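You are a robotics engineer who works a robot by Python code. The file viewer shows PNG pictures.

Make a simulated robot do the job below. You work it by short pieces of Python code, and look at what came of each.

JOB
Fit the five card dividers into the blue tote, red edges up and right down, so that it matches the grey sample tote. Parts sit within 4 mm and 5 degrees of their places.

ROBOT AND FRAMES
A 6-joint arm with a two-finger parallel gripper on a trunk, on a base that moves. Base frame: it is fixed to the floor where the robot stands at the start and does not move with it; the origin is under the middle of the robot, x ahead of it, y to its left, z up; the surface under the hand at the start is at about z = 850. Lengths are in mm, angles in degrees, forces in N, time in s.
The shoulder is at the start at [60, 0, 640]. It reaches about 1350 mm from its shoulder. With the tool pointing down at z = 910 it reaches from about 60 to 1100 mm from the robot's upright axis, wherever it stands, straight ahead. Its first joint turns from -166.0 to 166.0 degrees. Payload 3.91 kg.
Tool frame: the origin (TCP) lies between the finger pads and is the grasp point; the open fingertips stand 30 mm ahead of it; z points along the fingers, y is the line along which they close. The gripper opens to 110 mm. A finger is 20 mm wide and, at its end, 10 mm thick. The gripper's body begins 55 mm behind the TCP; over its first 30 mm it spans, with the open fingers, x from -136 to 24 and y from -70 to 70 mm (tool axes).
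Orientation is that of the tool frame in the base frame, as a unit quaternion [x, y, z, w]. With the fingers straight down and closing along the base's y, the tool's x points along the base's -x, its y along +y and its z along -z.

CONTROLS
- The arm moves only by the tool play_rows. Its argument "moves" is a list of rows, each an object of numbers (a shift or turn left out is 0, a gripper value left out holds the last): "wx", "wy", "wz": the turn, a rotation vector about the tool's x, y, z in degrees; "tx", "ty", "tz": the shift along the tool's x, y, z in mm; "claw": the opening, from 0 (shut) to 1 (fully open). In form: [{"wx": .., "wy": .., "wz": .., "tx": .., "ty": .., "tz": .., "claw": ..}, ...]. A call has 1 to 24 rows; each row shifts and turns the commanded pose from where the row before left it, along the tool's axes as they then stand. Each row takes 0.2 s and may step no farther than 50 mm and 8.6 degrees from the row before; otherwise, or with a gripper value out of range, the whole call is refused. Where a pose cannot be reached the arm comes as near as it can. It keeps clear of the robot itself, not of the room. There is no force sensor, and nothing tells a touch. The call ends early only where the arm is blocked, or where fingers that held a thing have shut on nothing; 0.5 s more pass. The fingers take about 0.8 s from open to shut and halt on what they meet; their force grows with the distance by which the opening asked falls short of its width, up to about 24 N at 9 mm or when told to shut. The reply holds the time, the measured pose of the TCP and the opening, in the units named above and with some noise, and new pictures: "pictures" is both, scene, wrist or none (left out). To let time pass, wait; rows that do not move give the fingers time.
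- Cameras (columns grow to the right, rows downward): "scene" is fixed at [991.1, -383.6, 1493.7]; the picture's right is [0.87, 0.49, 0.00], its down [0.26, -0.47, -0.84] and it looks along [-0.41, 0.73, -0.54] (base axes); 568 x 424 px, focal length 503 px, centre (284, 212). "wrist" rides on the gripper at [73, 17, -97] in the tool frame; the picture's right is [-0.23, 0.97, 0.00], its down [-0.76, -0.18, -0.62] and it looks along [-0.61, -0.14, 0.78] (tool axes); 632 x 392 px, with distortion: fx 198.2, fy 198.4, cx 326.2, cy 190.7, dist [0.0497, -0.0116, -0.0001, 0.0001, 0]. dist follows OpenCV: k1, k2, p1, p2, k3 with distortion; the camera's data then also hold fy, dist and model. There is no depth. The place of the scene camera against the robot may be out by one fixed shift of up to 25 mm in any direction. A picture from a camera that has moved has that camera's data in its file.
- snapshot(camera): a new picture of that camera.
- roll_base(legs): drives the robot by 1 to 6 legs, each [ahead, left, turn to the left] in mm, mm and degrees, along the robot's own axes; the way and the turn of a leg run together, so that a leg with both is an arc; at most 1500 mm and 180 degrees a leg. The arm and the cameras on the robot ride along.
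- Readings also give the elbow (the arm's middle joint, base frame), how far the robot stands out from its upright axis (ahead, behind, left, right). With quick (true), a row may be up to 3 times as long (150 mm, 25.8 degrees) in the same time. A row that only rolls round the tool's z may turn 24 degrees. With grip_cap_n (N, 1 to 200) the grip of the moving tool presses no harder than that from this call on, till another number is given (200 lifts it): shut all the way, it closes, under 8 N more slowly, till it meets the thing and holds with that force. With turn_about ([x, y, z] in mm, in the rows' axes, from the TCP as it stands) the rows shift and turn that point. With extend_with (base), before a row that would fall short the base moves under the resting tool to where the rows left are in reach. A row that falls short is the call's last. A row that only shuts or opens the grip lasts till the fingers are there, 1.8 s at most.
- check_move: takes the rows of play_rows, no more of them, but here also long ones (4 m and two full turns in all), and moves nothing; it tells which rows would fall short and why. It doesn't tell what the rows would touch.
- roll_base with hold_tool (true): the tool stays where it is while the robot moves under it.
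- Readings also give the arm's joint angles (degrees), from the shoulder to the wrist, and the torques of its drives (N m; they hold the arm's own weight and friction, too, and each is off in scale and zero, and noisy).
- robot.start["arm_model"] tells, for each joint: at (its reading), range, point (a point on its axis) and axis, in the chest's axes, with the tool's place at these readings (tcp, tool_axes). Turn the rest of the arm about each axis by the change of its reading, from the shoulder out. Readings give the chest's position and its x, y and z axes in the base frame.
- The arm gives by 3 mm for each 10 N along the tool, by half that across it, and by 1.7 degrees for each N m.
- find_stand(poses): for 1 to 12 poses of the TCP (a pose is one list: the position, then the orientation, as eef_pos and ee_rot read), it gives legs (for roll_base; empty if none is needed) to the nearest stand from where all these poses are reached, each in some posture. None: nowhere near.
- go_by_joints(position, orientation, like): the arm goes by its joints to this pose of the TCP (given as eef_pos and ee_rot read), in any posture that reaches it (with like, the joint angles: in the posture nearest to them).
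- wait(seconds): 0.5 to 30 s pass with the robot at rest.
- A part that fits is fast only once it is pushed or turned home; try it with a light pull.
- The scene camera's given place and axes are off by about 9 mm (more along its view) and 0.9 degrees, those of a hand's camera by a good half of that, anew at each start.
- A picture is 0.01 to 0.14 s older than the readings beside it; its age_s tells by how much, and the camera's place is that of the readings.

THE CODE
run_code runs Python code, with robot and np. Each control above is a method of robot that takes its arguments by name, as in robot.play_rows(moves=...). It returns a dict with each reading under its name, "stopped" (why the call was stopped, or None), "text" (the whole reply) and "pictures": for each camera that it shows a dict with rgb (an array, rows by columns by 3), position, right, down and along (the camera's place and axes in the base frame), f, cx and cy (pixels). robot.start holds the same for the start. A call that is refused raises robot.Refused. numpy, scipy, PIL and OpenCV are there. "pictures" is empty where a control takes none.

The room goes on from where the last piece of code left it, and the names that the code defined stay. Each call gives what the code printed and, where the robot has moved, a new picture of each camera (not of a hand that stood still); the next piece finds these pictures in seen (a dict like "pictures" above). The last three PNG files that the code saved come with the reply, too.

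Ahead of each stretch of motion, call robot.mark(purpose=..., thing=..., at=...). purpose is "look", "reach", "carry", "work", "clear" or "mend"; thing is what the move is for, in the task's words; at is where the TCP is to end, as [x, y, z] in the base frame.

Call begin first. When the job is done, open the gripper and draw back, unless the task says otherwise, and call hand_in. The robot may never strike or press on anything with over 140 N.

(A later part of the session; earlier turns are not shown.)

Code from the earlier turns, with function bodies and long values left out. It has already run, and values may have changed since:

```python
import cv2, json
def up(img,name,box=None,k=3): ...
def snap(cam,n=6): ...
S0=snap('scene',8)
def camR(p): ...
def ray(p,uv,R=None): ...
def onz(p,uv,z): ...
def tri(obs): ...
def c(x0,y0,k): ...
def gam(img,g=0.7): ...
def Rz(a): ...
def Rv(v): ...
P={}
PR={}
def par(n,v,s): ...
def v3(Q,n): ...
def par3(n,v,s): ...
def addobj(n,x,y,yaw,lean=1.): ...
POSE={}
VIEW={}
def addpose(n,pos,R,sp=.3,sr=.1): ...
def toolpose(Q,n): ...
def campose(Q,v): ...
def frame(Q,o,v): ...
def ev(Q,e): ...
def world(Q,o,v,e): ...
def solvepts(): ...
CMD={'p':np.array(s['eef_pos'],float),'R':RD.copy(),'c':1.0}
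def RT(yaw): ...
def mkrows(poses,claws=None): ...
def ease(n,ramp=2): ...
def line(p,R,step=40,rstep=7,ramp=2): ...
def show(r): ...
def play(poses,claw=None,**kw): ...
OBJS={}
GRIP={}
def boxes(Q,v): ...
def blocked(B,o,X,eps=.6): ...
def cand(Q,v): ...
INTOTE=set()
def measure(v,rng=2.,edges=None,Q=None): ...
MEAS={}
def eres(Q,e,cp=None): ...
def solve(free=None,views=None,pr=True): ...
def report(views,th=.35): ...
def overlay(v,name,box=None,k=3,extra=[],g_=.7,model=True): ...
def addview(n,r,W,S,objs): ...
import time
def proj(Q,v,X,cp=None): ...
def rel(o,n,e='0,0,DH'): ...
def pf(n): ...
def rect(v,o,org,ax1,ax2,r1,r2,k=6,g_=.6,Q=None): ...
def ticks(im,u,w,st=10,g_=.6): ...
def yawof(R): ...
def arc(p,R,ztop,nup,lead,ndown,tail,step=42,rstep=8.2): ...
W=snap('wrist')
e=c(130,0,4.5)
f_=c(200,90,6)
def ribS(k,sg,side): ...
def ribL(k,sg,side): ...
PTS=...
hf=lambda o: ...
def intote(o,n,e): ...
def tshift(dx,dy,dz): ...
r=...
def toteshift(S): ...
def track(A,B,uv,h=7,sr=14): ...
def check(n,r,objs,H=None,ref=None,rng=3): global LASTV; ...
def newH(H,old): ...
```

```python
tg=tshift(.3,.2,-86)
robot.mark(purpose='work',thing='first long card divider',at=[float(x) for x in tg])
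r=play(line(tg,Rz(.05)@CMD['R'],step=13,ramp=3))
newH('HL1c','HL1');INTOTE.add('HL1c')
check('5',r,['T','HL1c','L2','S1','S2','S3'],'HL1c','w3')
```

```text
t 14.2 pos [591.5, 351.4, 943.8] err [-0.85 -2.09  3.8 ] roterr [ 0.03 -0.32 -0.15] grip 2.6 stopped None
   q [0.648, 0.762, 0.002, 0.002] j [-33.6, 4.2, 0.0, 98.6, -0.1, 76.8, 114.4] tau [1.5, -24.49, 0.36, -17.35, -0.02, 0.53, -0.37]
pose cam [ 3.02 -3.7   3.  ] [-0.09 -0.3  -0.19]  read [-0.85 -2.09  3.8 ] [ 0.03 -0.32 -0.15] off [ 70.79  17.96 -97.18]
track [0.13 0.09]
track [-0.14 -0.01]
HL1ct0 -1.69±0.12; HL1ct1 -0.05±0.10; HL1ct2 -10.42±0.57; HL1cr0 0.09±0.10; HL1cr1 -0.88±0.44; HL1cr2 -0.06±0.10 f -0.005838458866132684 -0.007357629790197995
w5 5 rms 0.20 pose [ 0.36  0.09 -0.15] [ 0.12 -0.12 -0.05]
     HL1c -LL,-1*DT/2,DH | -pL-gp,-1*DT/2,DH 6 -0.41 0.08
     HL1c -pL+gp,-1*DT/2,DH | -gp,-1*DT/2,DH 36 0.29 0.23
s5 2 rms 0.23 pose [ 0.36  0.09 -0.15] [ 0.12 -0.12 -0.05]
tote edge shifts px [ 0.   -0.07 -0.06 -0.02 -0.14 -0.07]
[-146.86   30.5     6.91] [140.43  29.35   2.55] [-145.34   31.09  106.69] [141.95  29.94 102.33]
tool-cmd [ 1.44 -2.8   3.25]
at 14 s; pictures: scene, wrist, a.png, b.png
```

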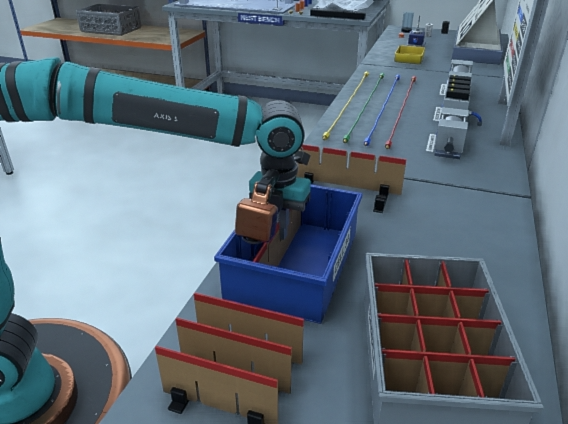

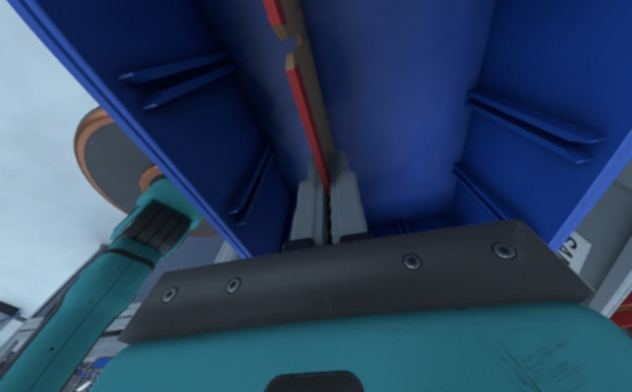

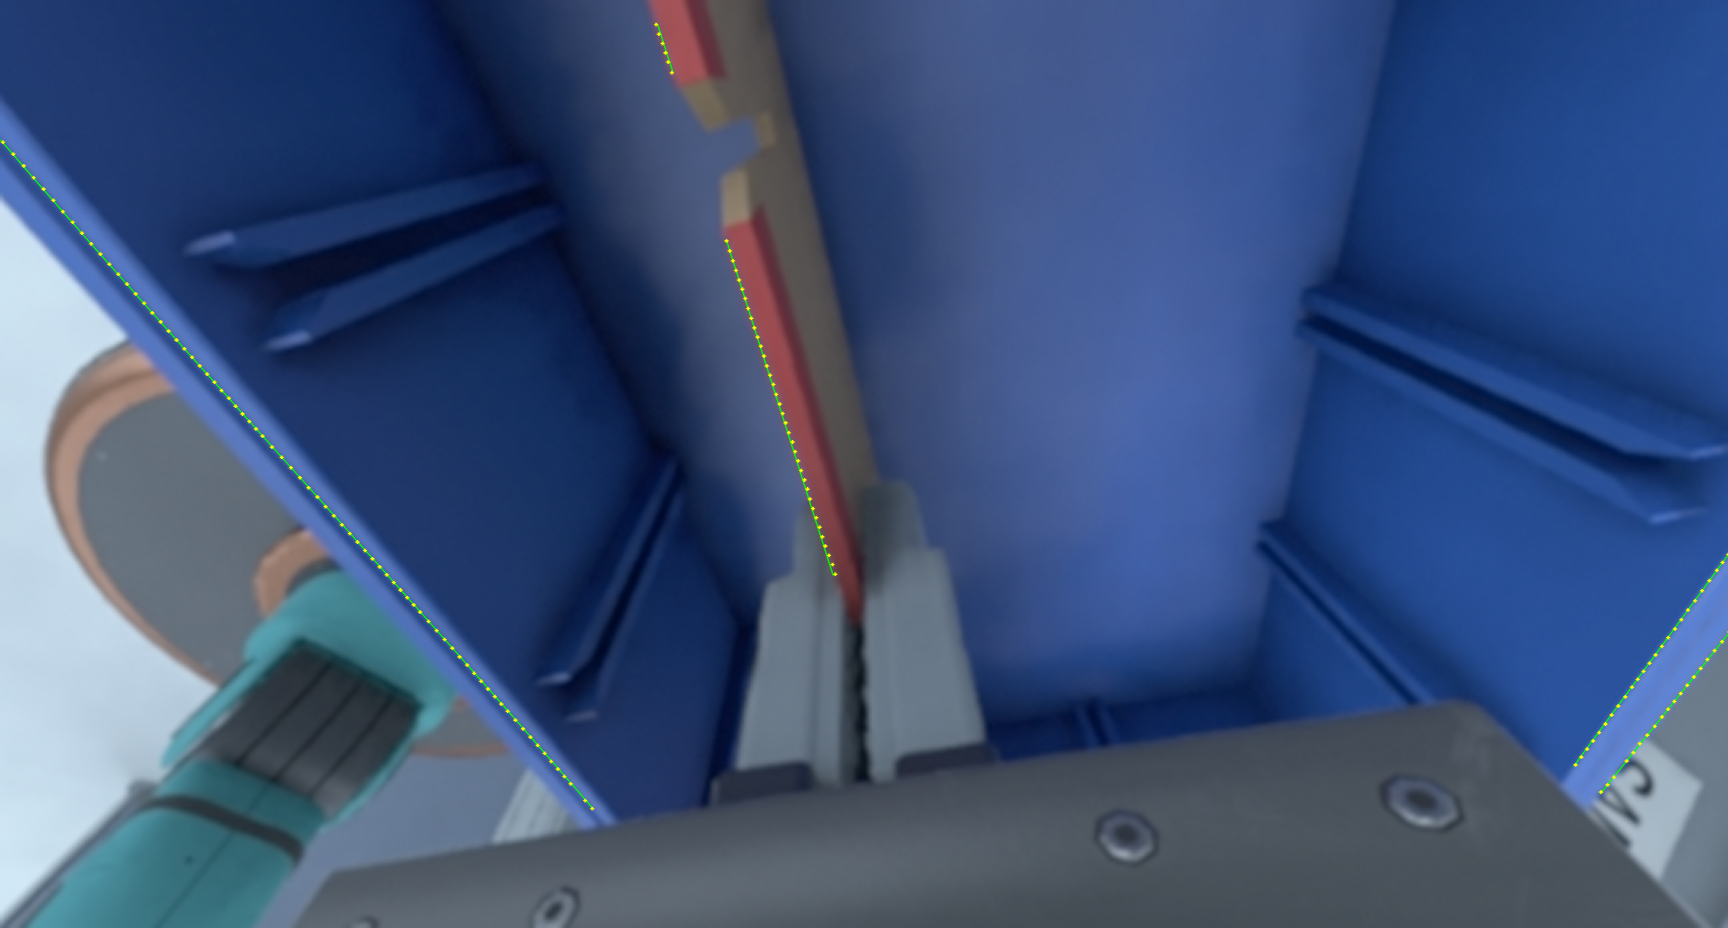

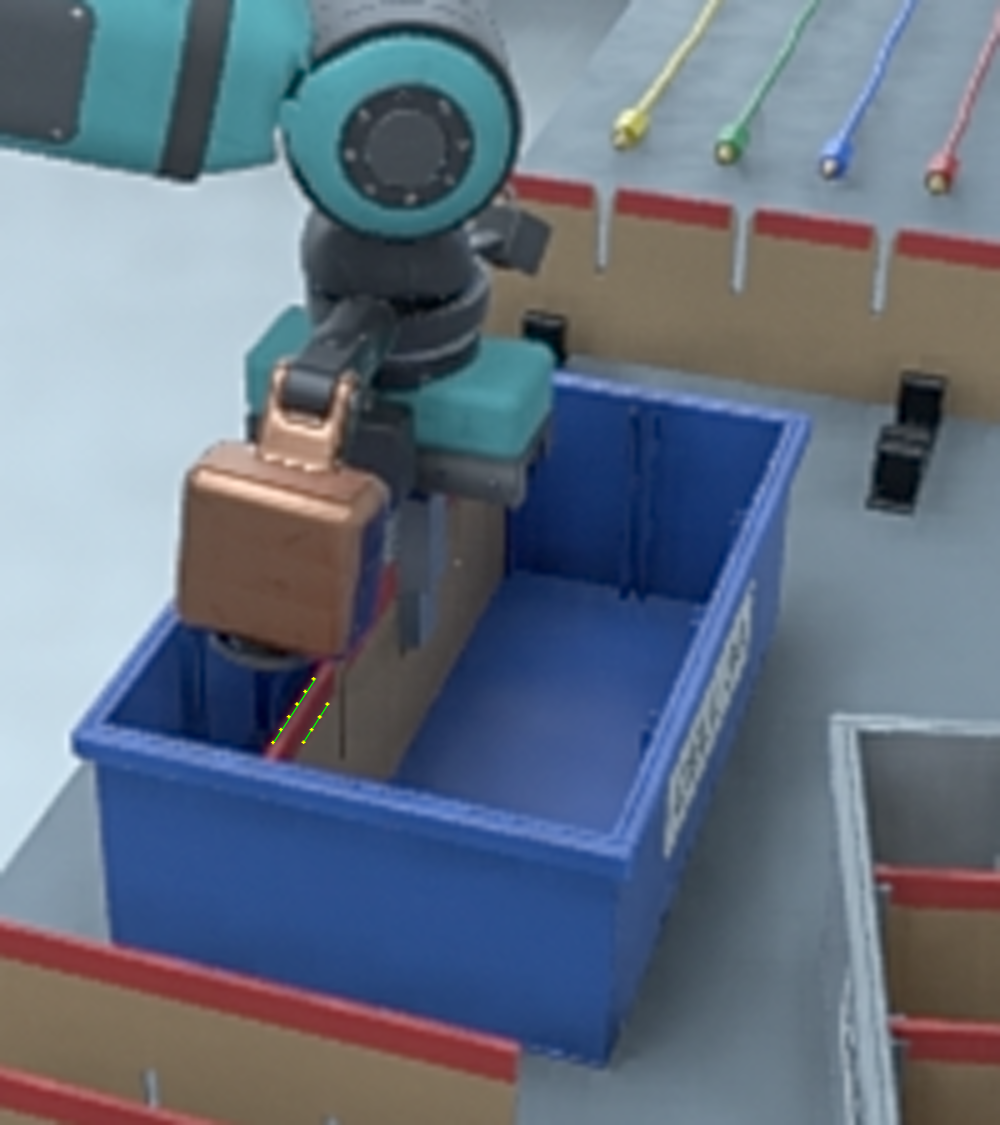

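```python
for v in('w5','s5'): MEAS[v]=[]
PTS[:]=[p for p in PTS if p[0]!='w5']
robot.mark(purpose='clear',thing='first long card divider',at=[592,353,1030])
r=play([(CMD['p']+[0,0,1.5],CMD['R'])]*2,0.24)
tg=world(P,'L2','s0','0,0,DH-15')+[1.1,.7,0];tg[2]=944.5
ps=arc(tg,RT(9.7),1035,5,3,6,4)
for q,R in ps: print(q,round(yawof(R),1))
robot.mark(purpose='reach',thing='second long card divider',at=[float(x) for x in tg])
r=play(ps,0.24)
def place(o,x,y,da):
    q=world(P,'T','s0',f'{x},{y},0');addobj(o,q[0],q[1],P['Ta']+da,.6);par(o+'z',3.5-P['dz'],1.5);INTOTE.add(o)
    for k in 'xy': PR[o+k]=(P[o+k],1.2)
    PR[o+'a']=(P[o+'a'],.4)
place('LA',0,32,0)
check('6',r,['T','LA','L2','S1','S2','S3'])
print(rel('L2','6'),rel('L2','6','LL,0,0'),rel('L2','6','-LL,0,0'))
up(gam(VIEW['w6']['avg']),'c.png',(250,0,410,260),6)
```

```text
t 15.0 pos [591.5, 352.2, 943.5] err [-0.85 -1.29  2.  ] roterr [ 0.01 -0.16 -0.15] grip 26.5 stopped None
   q [0.648, 0.762, 0.001, 0.001] j [-33.6, 4.2, 0.0, 98.6, -0.1, 76.9, 114.4] tau [1.34, -29.46, -0.57, -21.97, -0.32, 0.5, -0.36]
[592.35 353.49 949.51] -80.6
[592.35 353.49 970.89] -80.6
[ 592.35  353.49 1005.61] -80.6
[ 592.44  360.47 1026.99] -78.8
[ 592.68  379.09 1035.  ] -74.1
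[ 593.08  409.36 1035.  ] -66.3
[ 593.47  439.63 1035.  ] -58.6
[ 593.86  469.89 1035.  ] -50.9
[ 594.25  500.16 1035.  ] -43.2
[ 594.65  530.42 1035.  ] -35.5
[ 595.04  560.69 1035.  ] -27.7
[ 595.43  590.96 1035.  ] -20.0
[ 595.82  621.22 1035.  ] -12.3
[ 596.22  651.49 1035.  ] -4.6
[ 596.61  681.75 1035.  ] 3.2
[ 596.85  700.38 1029.34] 7.9
[ 596.94  707.36 1014.26] 9.7
[596.94 707.36 989.75] 9.7
[596.94 707.36 965.24] 9.7
[596.94 707.36 950.16] 9.7
[596.94 707.36 944.5 ] 9.7
t 19.5 pos [596.8, 707.1, 946.7] err [-0.14 -0.26  2.2 ] roterr [-0.11 -0.01 -0.18] grip 26.5 stopped None
   q [-0.083, 0.997, -0.001, 0.0] j [-52.8, 29.7, 0.0, 62.6, 0.0, 87.7, 43.4] tau [1.95, -52.56, -0.35, -21.95, -0.38, 0.15, -0.38]
pose cam [-1.17 -0.96  1.15] [-0.17  0.12 -0.25]  read [-0.14 -0.26  2.2 ] [-0.11 -0.01 -0.18] off [ 74.13  13.88 -96.95]
 f -0.005838458866132684 -0.007357629790197995
w6 8 rms 0.20 pose [ 0.08 -0.15  1.46] [0.21 0.03 0.  ]
tote edge shifts px [ 0.   -0.1  -0.07 -0.01 -0.13 -0.06]
tool-cmd [-0.58 -0.76  3.13]
[ 0.52  0.06 -7.44] [-143.27    0.82   92.18] [144.06   0.33  92.53]
at 20 s; pictures: scene, wrist, a.png, b.png, c.png
```

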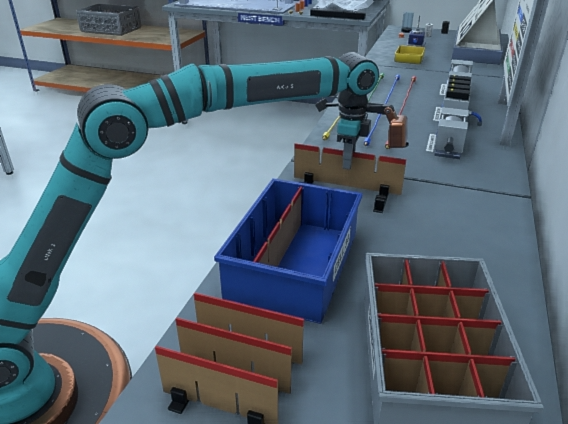

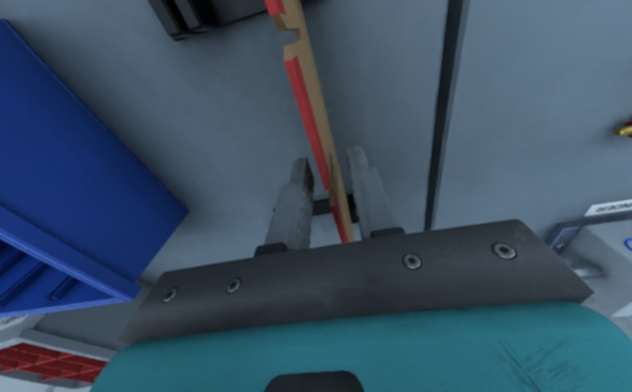

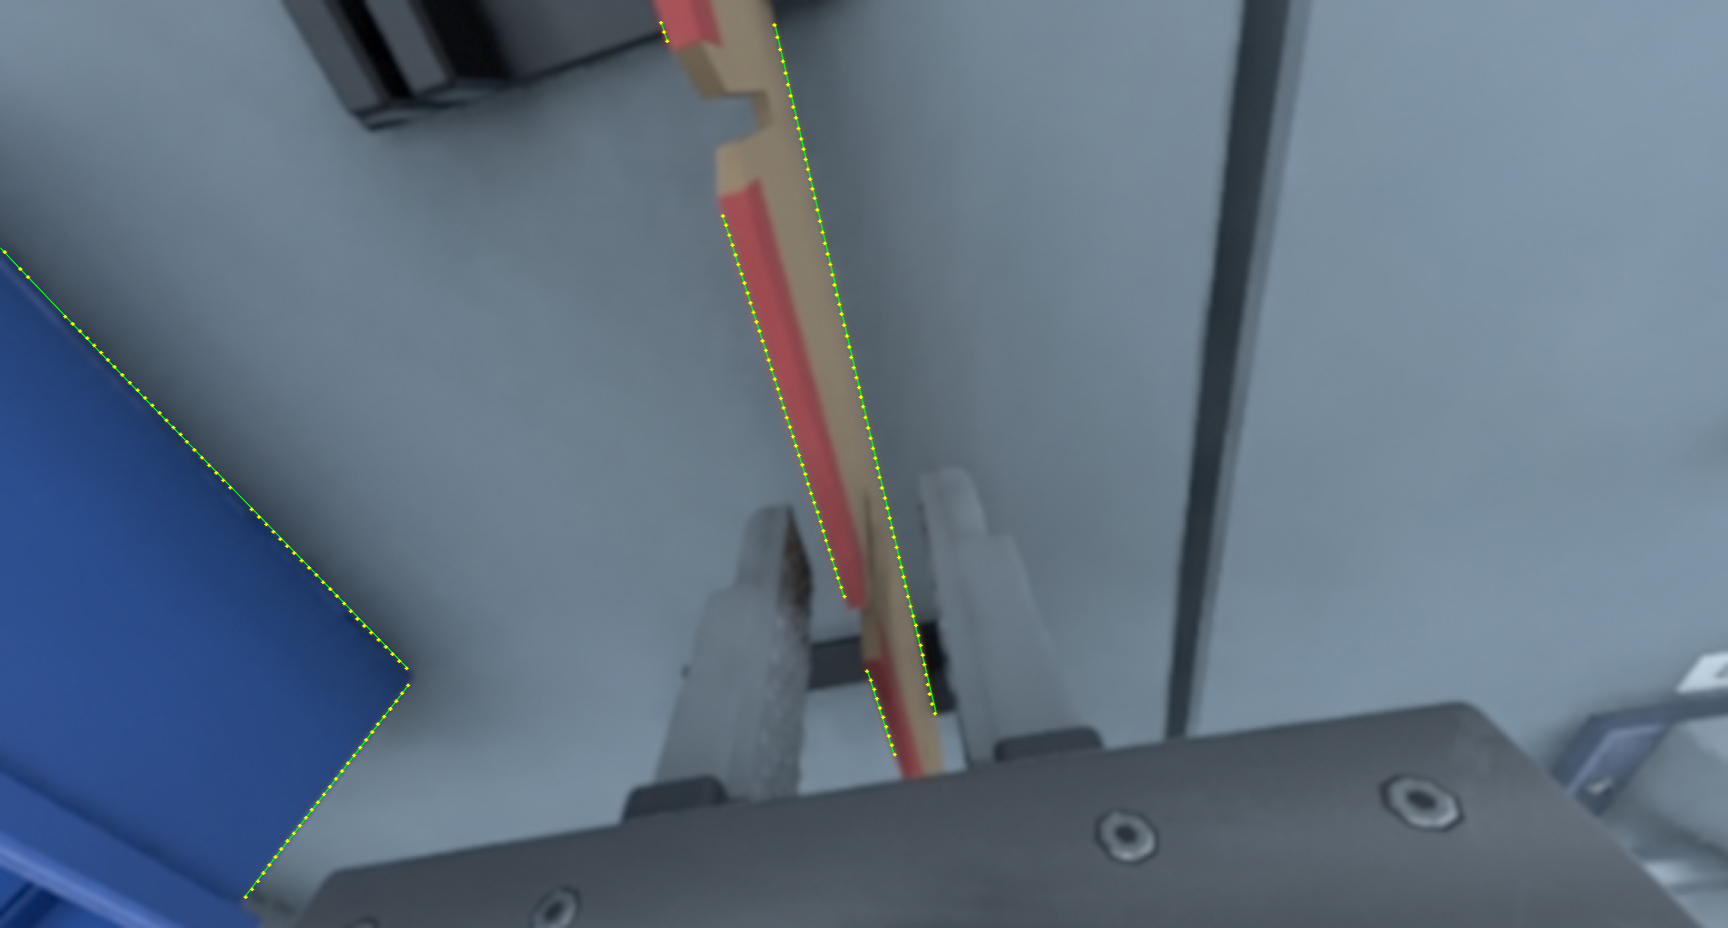

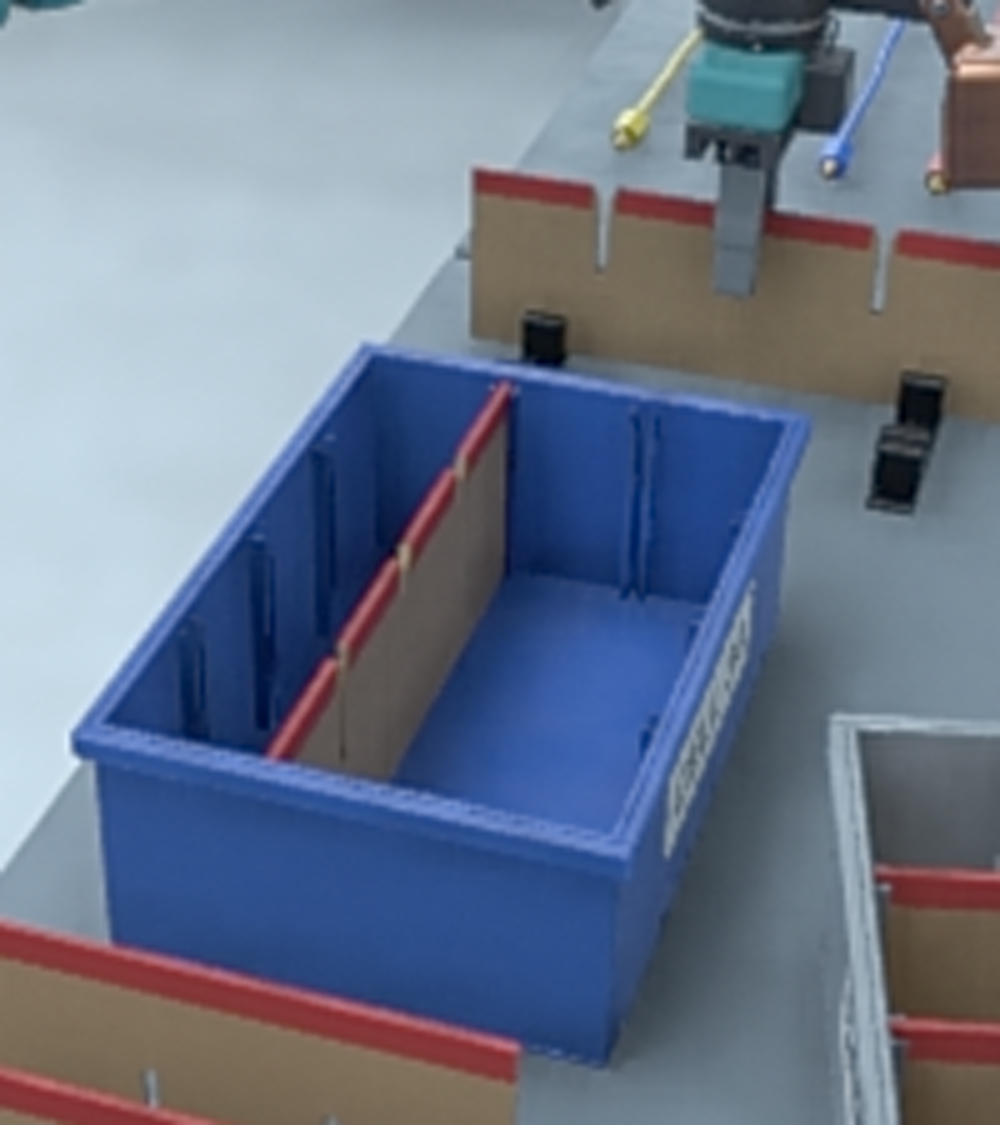

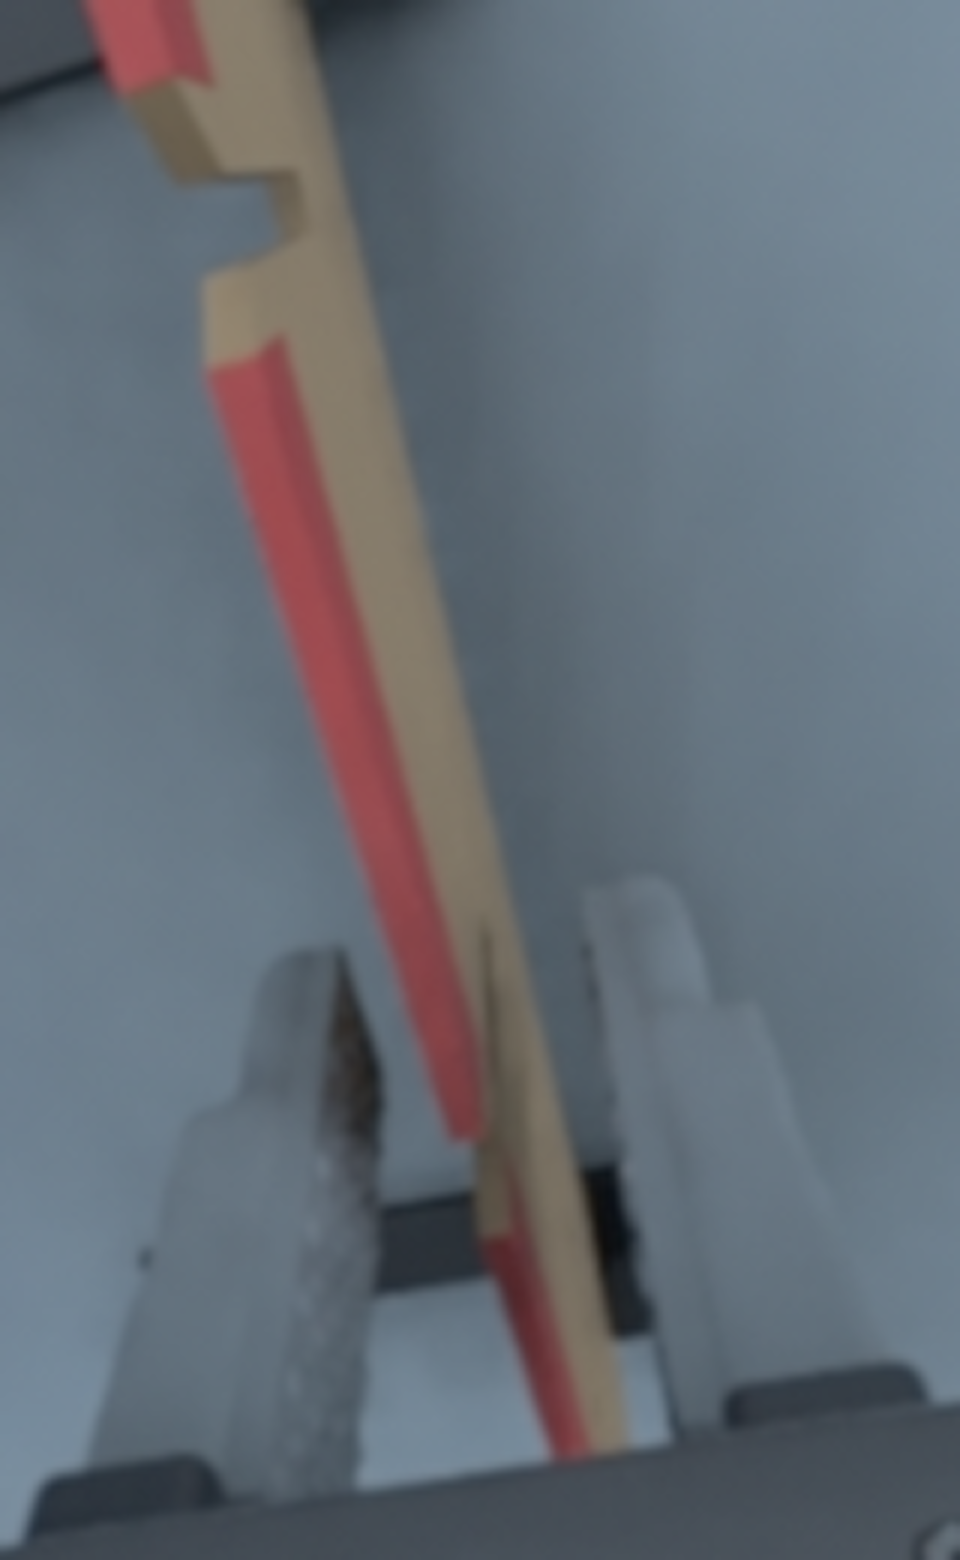

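```python
e2=c(250,0,6)
PTS+=[('w6','L2','-pL-gp,0,DH',e2(148,90),.5),('w6','L2','-pL+gp,0,DH',e2(231,367),.5),('w6','L2','-gp,0,DH',e2(464,1138),.5),('w6','L2','gp,0,DH',e2(498,1237),.6)]
r=play([(CMD['p'],CMD['R'])],0.0)
assert 1.5<r['grip_width']<5
tg=world(P,'T','s0','-.5,-32,0')+[0,1.5,0]
robot.mark(purpose='carry',thing='second long card divider',at=[float(tg[0]),float(tg[1]),943])
r=play(arc([tg[0],tg[1],1057],RT(P['Ta']-180),1088,7,4,5,1))
par3('HL2t',[.5,0,-8],[3,.1,3]);par3('HL2r',[0.05,0,0],[.1,.5,.1])
PTS+=[('w7','HL2','-pL-gp,0,DH',tuple(track(VIEW['w6'],W:=snap('wrist'),e2(148,90))),.5),('w7','HL2','-pL+gp,0,DH',tuple(track(VIEW['w6'],W,e2(231,367))),.5)]
print(PTS[-2:],e2(148,90),e2(231,367))
check('7',r,['T','LA','HL2','S1','S2','S3'],'HL2')
up(gam(VIEW['w7']['avg']),'c.png',(80,0,480,280),4.5)
```

```text
t 20.1 pos [596.9, 707.6, 947.1] err [-0.04  0.24  2.6 ] roterr [-0.24  0.09 -0.3 ] grip 2.8 stopped None
   q [-0.082, 0.997, -0.002, -0.001] j [-52.8, 29.7, 0.0, 62.4, -0.1, 87.8, 43.4] tau [2.35, -52.33, -0.15, -21.8, -0.15, 0.36, -0.49]
t 24.4 pos [654.4, 361.4, 1059.2] err [-1.  -0.7  2.2] roterr [-0.01  0.16 -0.05] grip 2.8 stopped None
   q [0.647, 0.763, -0.001, -0.001] j [-31.3, 9.6, 0.0, 80.0, 0.0, 90.3, 111.9] tau [2.04, -34.19, 0.29, -22.2, -0.38, 0.47, -0.46]
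[('w7', 'HL2', '-pL-gp,0,DH', (np.float64(274.25636888543767), np.float64(14.407868325710297)), 0.5), ('w7', 'HL2', '-pL+gp,0,DH', (np.float64(287.0832802951336), np.float64(60.99324675897757)), 0.5)] (274.6666666666667, 15.0) (288.5, 61.166666666666664)
pose cam [ 1.91 -2.58  1.08] [-0.07 -0.   -0.06]  read [-1.  -0.7  2.2] [-0.01  0.16 -0.05] off [ 70.67  16.97 -96.88]
HL2t0 1.20±0.11; HL2t1 -0.01±0.09; HL2t2 -7.89±0.55; HL2r0 0.06±0.06; HL2r1 -0.05±0.36; HL2r2 -0.09±0.08 f -0.005838458866132684 -0.007357629790197995
w7 14 rms 0.27 pose [-0.57 -0.7  -0.3 ] [0.08 0.16 0.05]
     T -RL,1*RW,TH | RL,1*RW,TH 76 -0.13 0.38
     LA pL+gp,-1*DT/2,DH-RB | LL,-1*DT/2,DH-RB 13 -0.35 0.05
    pt ('HL2', '-pL+gp,0,DH') [ 1.   -0.37]
s7 3 rms 0.24 pose [-0.57 -0.7  -0.3 ] [0.08 0.16 0.05]
tote edge shifts px [ 0.   -0.1  -0.08 -0.05 -0.14 -0.06]
[-143.72  -31.48  117.18] [143.6  -31.03 117.34] [-143.78  -32.    216.97] [143.55 -31.55 217.13]
tool-cmd [-0.11 -2.34  1.35]
at 24 s; pictures: scene, wrist, a.png, b.png, c.png
```

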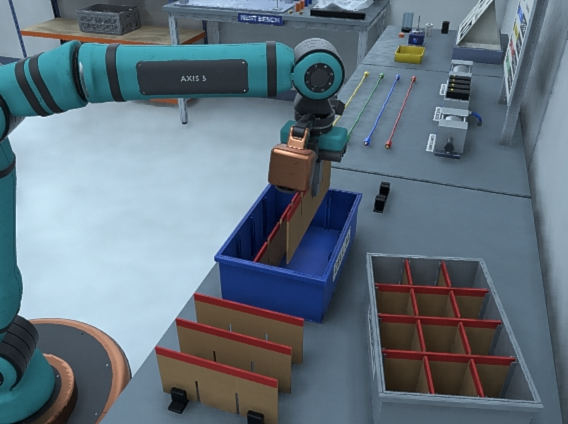

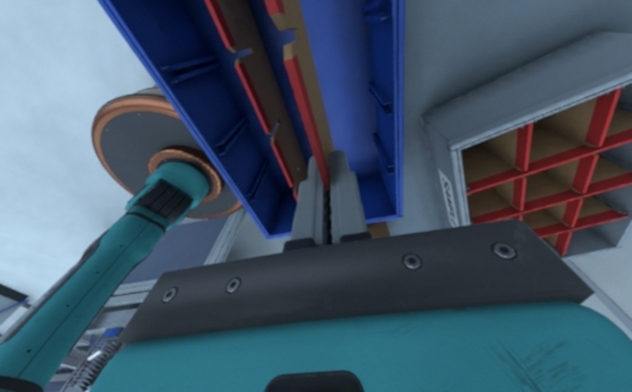

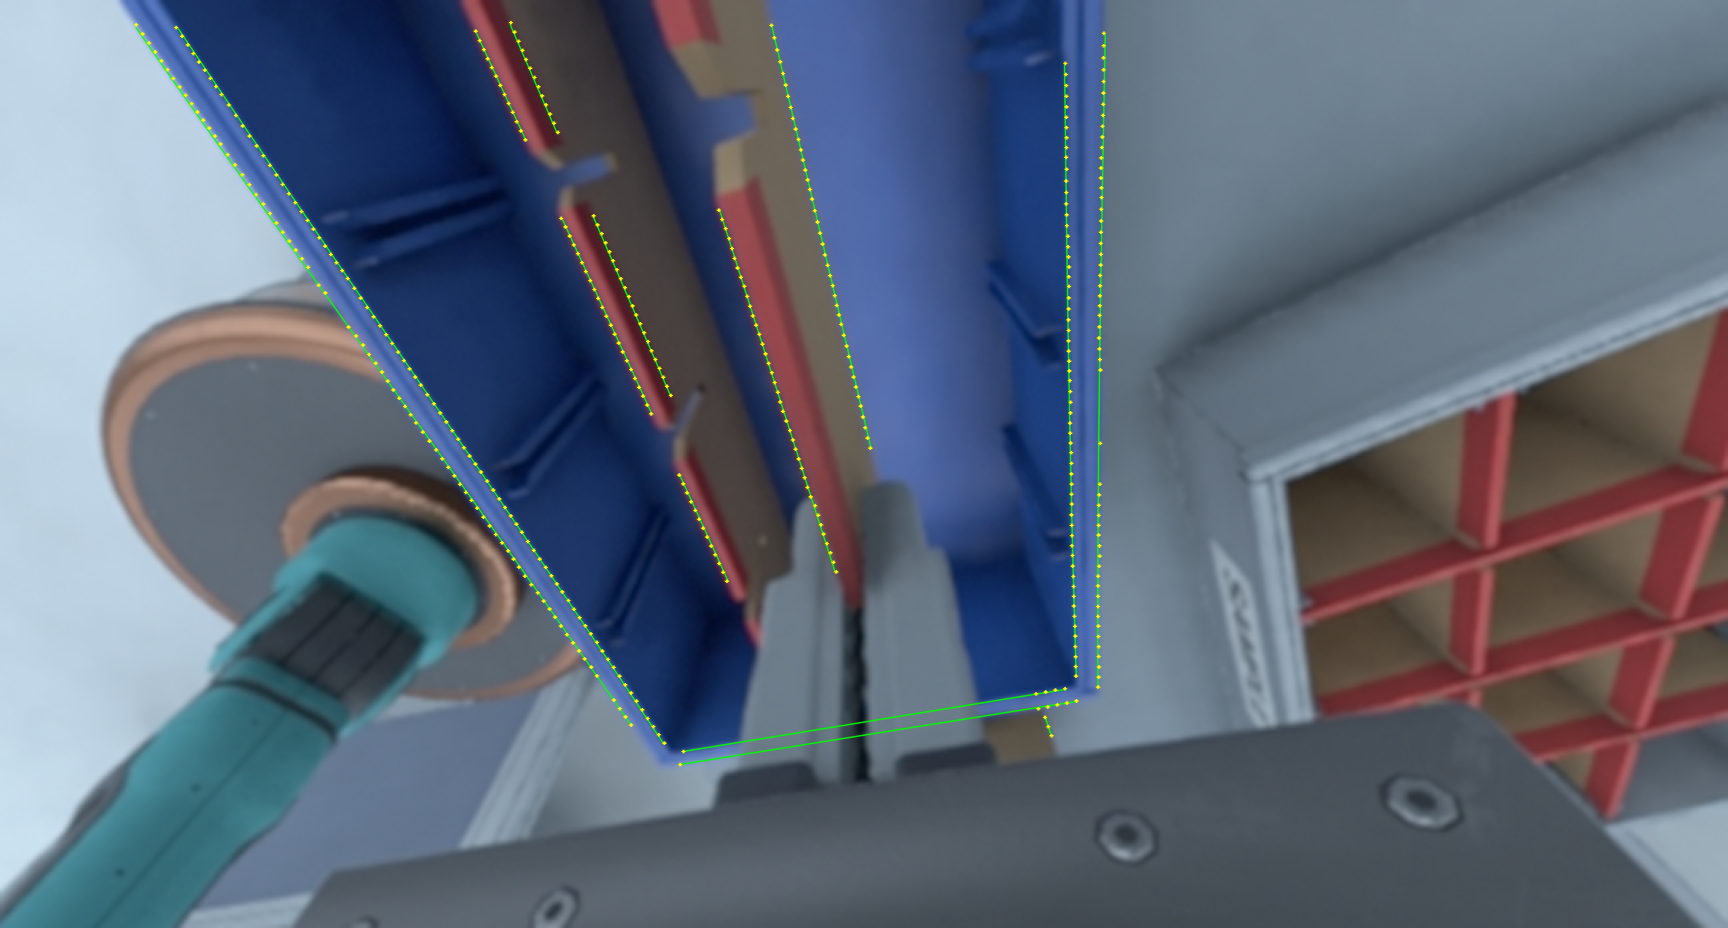

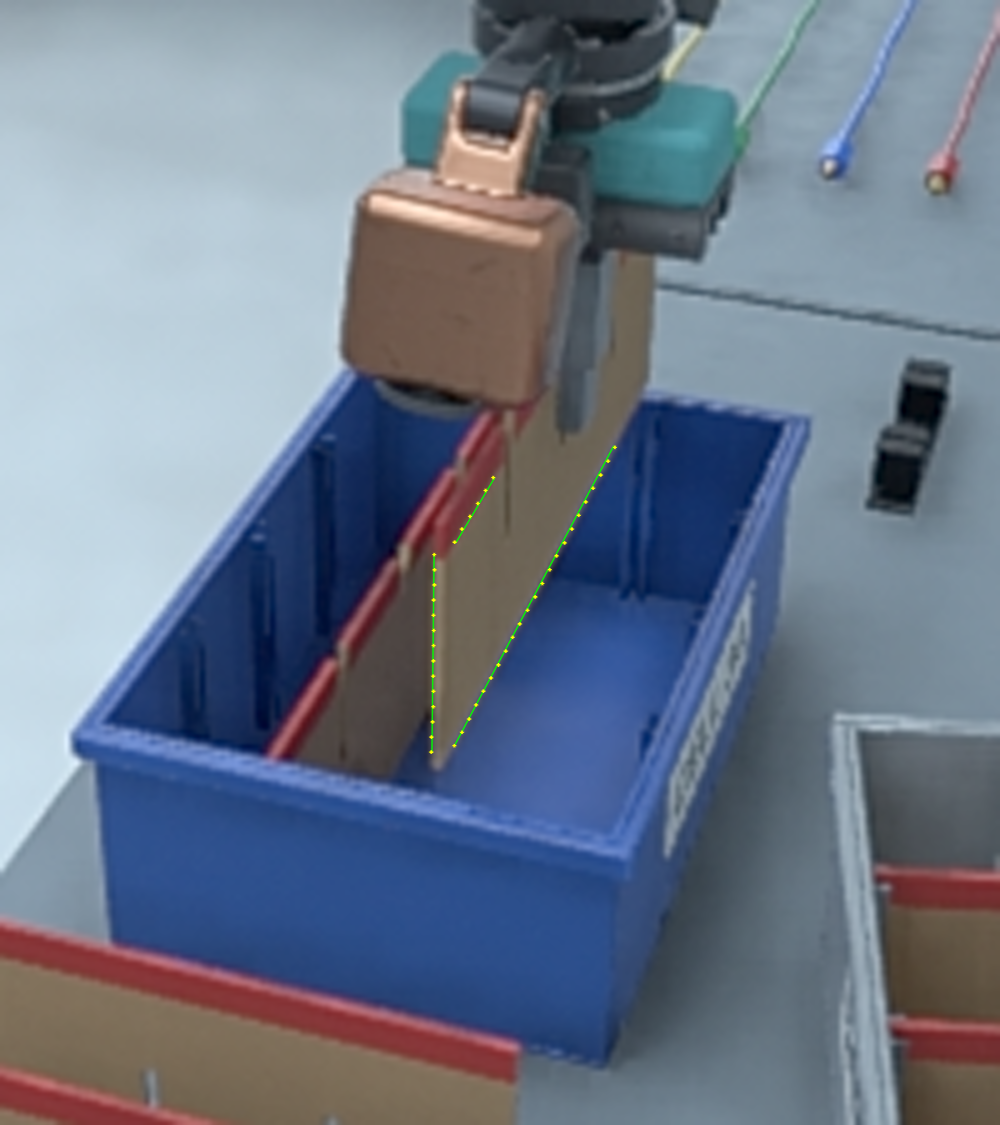

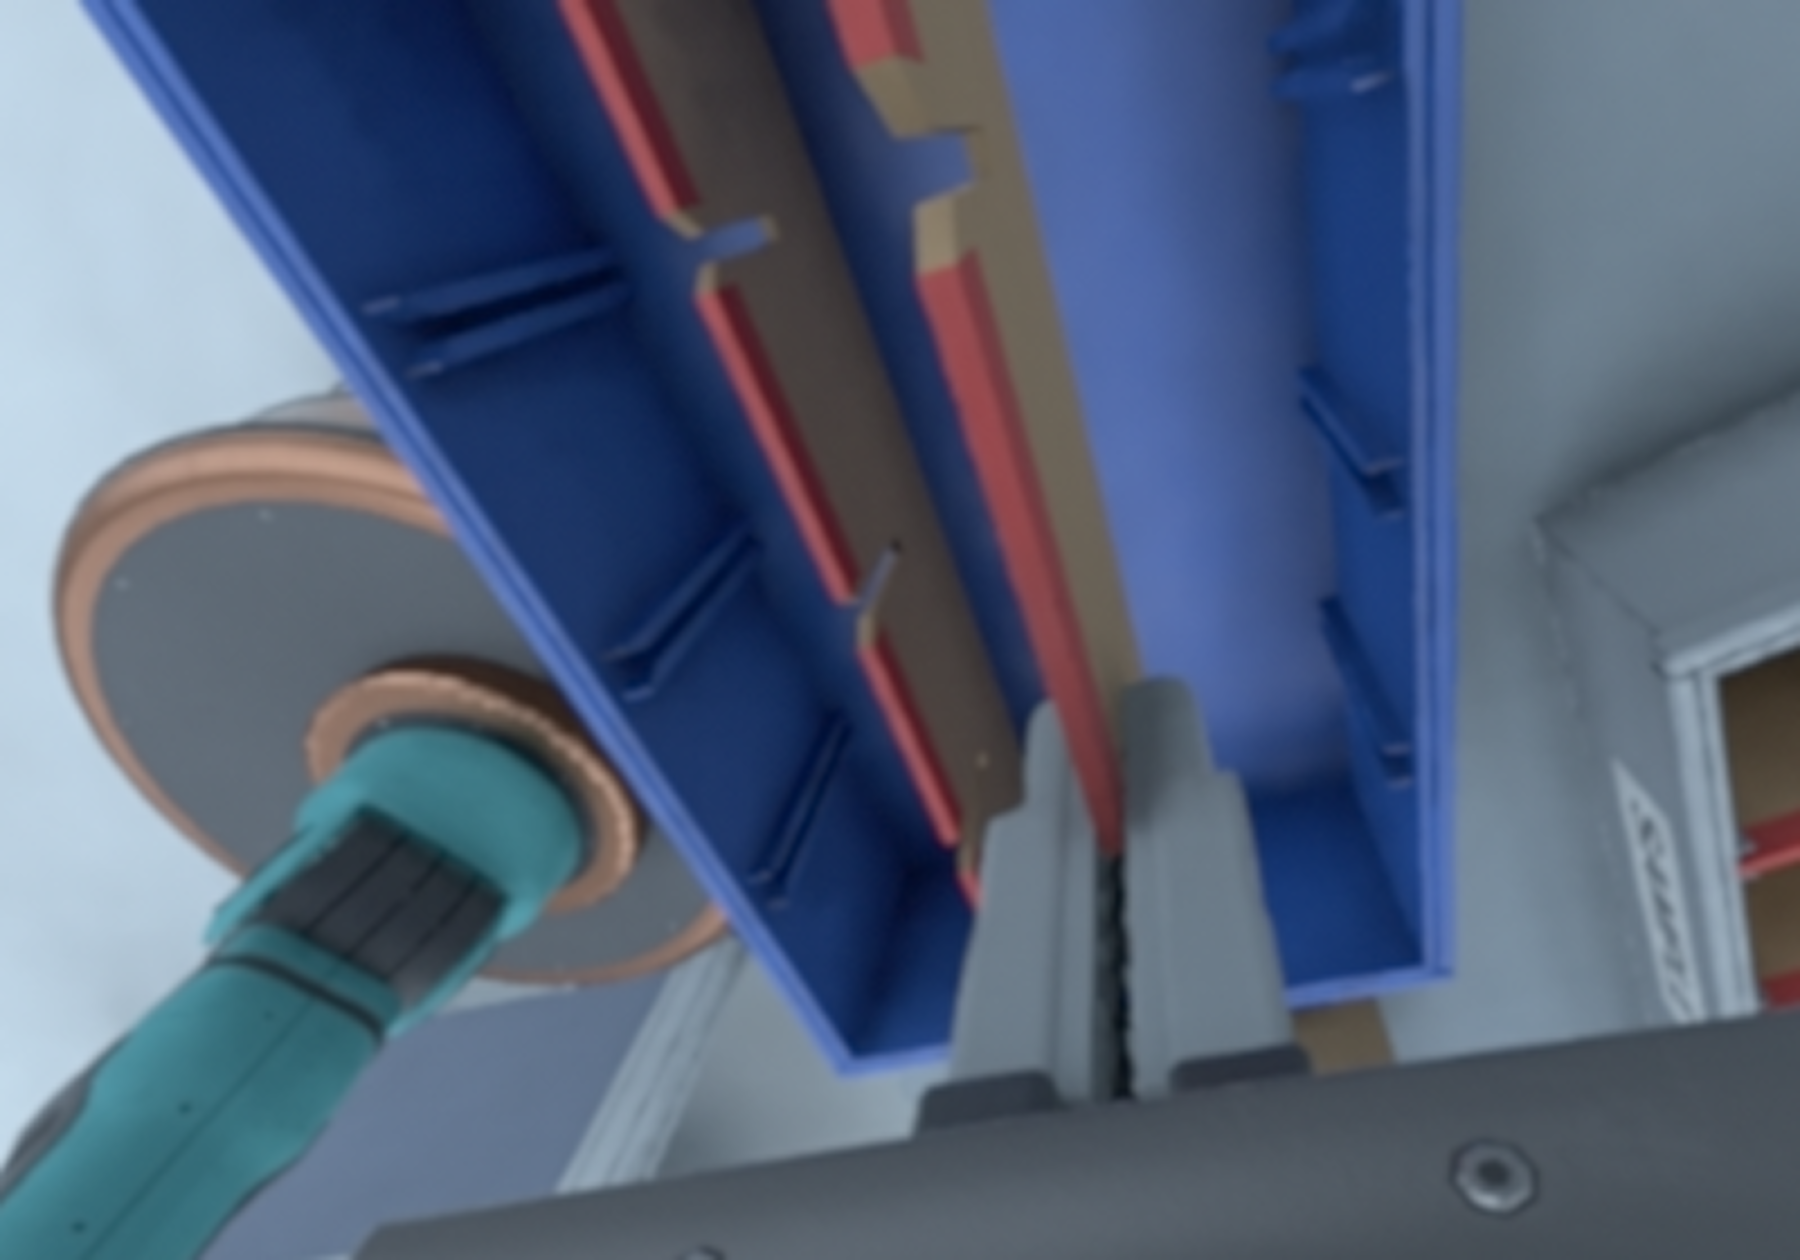

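```python
e=c(80,0,4.5)
PTS+=[('w7','T',ribS(1,1,1),e(382,305),.4),('w7','T',ribS(1,-1,1),e(426,371),.4),('w7','T',ribS(0,1,1),e(619,656),.4),('w7','T',ribS(0,-1,1),e(640,695),.4),('w7','T',ribS(-1,1,1),e(761,878),.5),('w7','T',ribS(-1,-1,1),e(777,905),.5),
('w7','T',ribS(1,-1,-1),e(1371,82),.4),('w7','T',ribS(0,1,-1),e(1383,466),.4),('w7','T',ribS(0,-1,-1),e(1388,517),.4),('w7','T',ribS(-1,1,-1),e(1396,750),.4),('w7','T',ribS(-1,-1,-1),e(1398,783),.4),
('w7','LA','pL+gp,0,DH',e(672,213),.4),('w7','LA','pL-gp,0,DH',e(707,293),.4),('w7','LA','gp,0,DH',e(845,603),.4),('w7','LA','-gp,0,DH',e(865,650),.4),('w7','LA','-pL+gp,0,DH',e(950,845),.5)]
MEAS['s6']=[m for m in measure('s6',1.5) if m['o']=='LA']
t0=time.time();solve();print(time.time()-t0)
report(['w7','s7','s6','w6'])
print(*[intote('HL2','7',e_) for e_ in('LL,0,0','-LL,0,0','LL,0,DH','-LL,0,DH')])
print(*[intote('LA','7',e_) for e_ in('LL,0,0','-LL,0,0','LL,0,DH','-LL,0,DH')])
```

```text
sct0 3.74±3.12; sct1 1.90±5.02; sct2 12.92±3.51; scr0 0.26±0.24; scr1 0.92±0.22; scr2 0.46±0.08; wct0 -0.96±0.43; wct1 -2.58±0.21; wct2 5.76±0.75; wcr0 -0.26±0.10; wcr1 0.01±0.09; wcr2 0.58±0.08; zt 849.10±0.82; RL 153.84±0.39; RW 103.59±0.27; TH 107.38±0.38; lip 5.74±0.17; wall 2.93±0.16; fl 4.48±1.08; rimd 11.12±0.94; LL 143.65±0.42; SL 93.08±0.28; DH 99.80±0.39; DT 3.27±0.08; RB 13.46±0.17; pL 71.64±0.24; pS 63.94±0.38; fw 9.54±0.22; fz 29.73±0.39; dz 6.03±0.36; Tx 623.82±0.59; Ty 355.85±0.51; Ta 99.46±0.10; L1x 607.27±0.57; L1y 637.80±0.47; L1a 9.46±0.11; L1l 0.10±0.10; L2x 595.73±0.61; L2y 707.18±0.58; L2a 9.58±0.11; L2l 0.30±0.11; S1x 665.50±0.94; S1y 108.13±1.26; S1a 9.84±0.22; S1l -0.05±0.52; S2x 675.15±1.04; S2y 49.02±1.42; S2a 9.67±0.21; S2l 0.08±0.50; S3x 685.26±1.09; S3y -10.03±1.43; S3a 9.62±0.20; S3l 0.08±0.27; gp 6.02±0.05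; wcx 0.19±0.29; wcy -0.15±0.50; scx 0.39±1.83; scy -1.25±2.15; HL1t0 -1.58±0.38; HL1t1 -0.09±0.12; HL1t2 -8.43±0.77; HL1r0 0.06±0.08; HL1r1 0.18±0.33; HL1r2 -0.01±0.08; rt 5.36±0.10; rd 9.02±0.43; RZ 102.86±0.50; fo 0.45±0.25; HL1bt0 -1.61±0.38; HL1bt1 -0.09±0.09; HL1bt2 -8.91±0.78; HL1br0 0.11±0.07; HL1br1 -0.08±0.37; HL1br2 -0.11±0.11; HL1ct0 -1.52±3.00; HL1ct1 -0.09±0.10; HL1ct2 -8.55±3.00; HL1cr0 0.08±0.10; HL1cr1 0.29±0.71; HL1cr2 -0.02±0.10; LAx 593.09±0.91; LAy 350.82±0.57; LAa 99.34±0.13; LAl 0.05±0.46; LAz 0.41±0.87; HL2t0 1.17±0.37; HL2t1 -0.03±0.09; HL2t2 -7.47±0.84; HL2r0 0.04±0.07; HL2r1 0.09±0.37; HL2r2 -0.09±0.10 f -0.005758391006967162 -0.006392424127554499
17.548690795898438
w7 14 rms 0.24 pose [-1.    0.08 -0.03] [0.02 0.04 0.03]
     T -RL,1*RW,TH | RL,1*RW,TH 76 -0.04 0.39
    pt ('HL2', '-pL+gp,0,DH') [ 1.01 -0.32]
    pt ('T', '0*pL+1*rt,1*(RW-lip-wall-rd/2),RZ') [-1.12 -0.4 ]
    pt ('LA', 'pL+gp,0,DH') [-1.11  0.21]
s7 3 rms 0.24 pose [-1.    0.08 -0.03] [0.02 0.04 0.03]
s6 5 rms 0.23 pose [ 0.53 -0.08  1.09] [ 0.13  0.05 -0.03]
     LA pL+gp,1*DT/2,DH | LL,1*DT/2,DH 4 0.39 0.01
w6 8 rms 0.20 pose [ 0.53 -0.08  1.09] [ 0.13  0.05 -0.03]
[-142.8   -31.26  116.94] [144.49 -30.96 117.42] [-142.96  -31.53  216.75] [144.33 -31.23 217.23]
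[143.73  30.82   6.45] [-143.56   31.44    6.45] [143.73  30.73 106.25] [-143.56   31.35  106.25]
at 24 s; pictures: none, as the robot has not moved
```

```python
def enter(dx,dy,da,zs=(2,6,12,18,24,29,32)):
    return play([(tshift(dx*min(1,z/4),dy*min(1,z/4),-z),Rz(da*min(1,z/4))@CMD['R']) for z in zs])
r=enter(-.5,-.7,-.03)
newH('HL2b','HL2')
check('8',r,['T','LA','HL2b','S1','S2','S3'],'HL2b','w7')
```

```text
t 26.3 pos [655.1, 360.3, 1026.7] err [-1.08 -1.42  1.7 ] roterr [-0.01  0.16 -0.02] grip 2.8 stopped None
   q [0.647, 0.763, -0.001, -0.001] j [-31.2, 9.4, 0.0, 83.5, 0.0, 86.9, 111.8] tau [2.67, -33.76, 0.43, -21.97, -0.32, 0.54, -0.41]
pose cam [ 1.47 -2.85  1.82] [-0.09  0.1  -0.02]  read [-1.08 -1.42  1.7 ] [-0.01  0.16 -0.02] off [ 71.18  16.68 -98.12]
track [ 0.36 -0.09]
track [ 0.32 -0.13]
HL2bt0 1.17±0.12; HL2bt1 -0.02±0.09; HL2bt2 -7.38±0.51; HL2br0 0.04±0.06; HL2br1 -0.13±0.37; HL2br2 -0.12±0.08 f -0.005758391006967162 -0.006392424127554499
w8 12 rms 0.28 pose [-1.22  0.79  0.12] [ 0.1  -0.08  0.04]
     T -RL+lip+wall,1*(RW-lip-wall),TH | RL-lip-wall,1*(RW-lip-wall),TH 92 0.29 0.26
     LA -pL+gp,-1*DT/2,DH-RB | -gp,-1*DT/2,DH-RB 12 -0.46 0.05
     LA gp,-1*DT/2,DH-RB | pL-gp,-1*DT/2,DH-RB 25 -0.43 0.05
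     LA pL+gp,-1*DT/2,DH-RB | LL,-1*DT/2,DH-RB 14 -0.44 0.06
s8 4 rms 0.20 pose [-1.22  0.79  0.12] [ 0.1  -0.08  0.04]
tote edge shifts px [-0.   -0.09 -0.06 -0.05 -0.11 -0.07]
[-143.27  -31.75   85.52] [144.02 -31.23  85.19] [-143.16  -31.9   185.32] [144.13 -31.37 184.99]
tool-cmd [-1.02 -1.35  1.88]
at 26 s; pictures: scene, wrist, a.png, b.png
```

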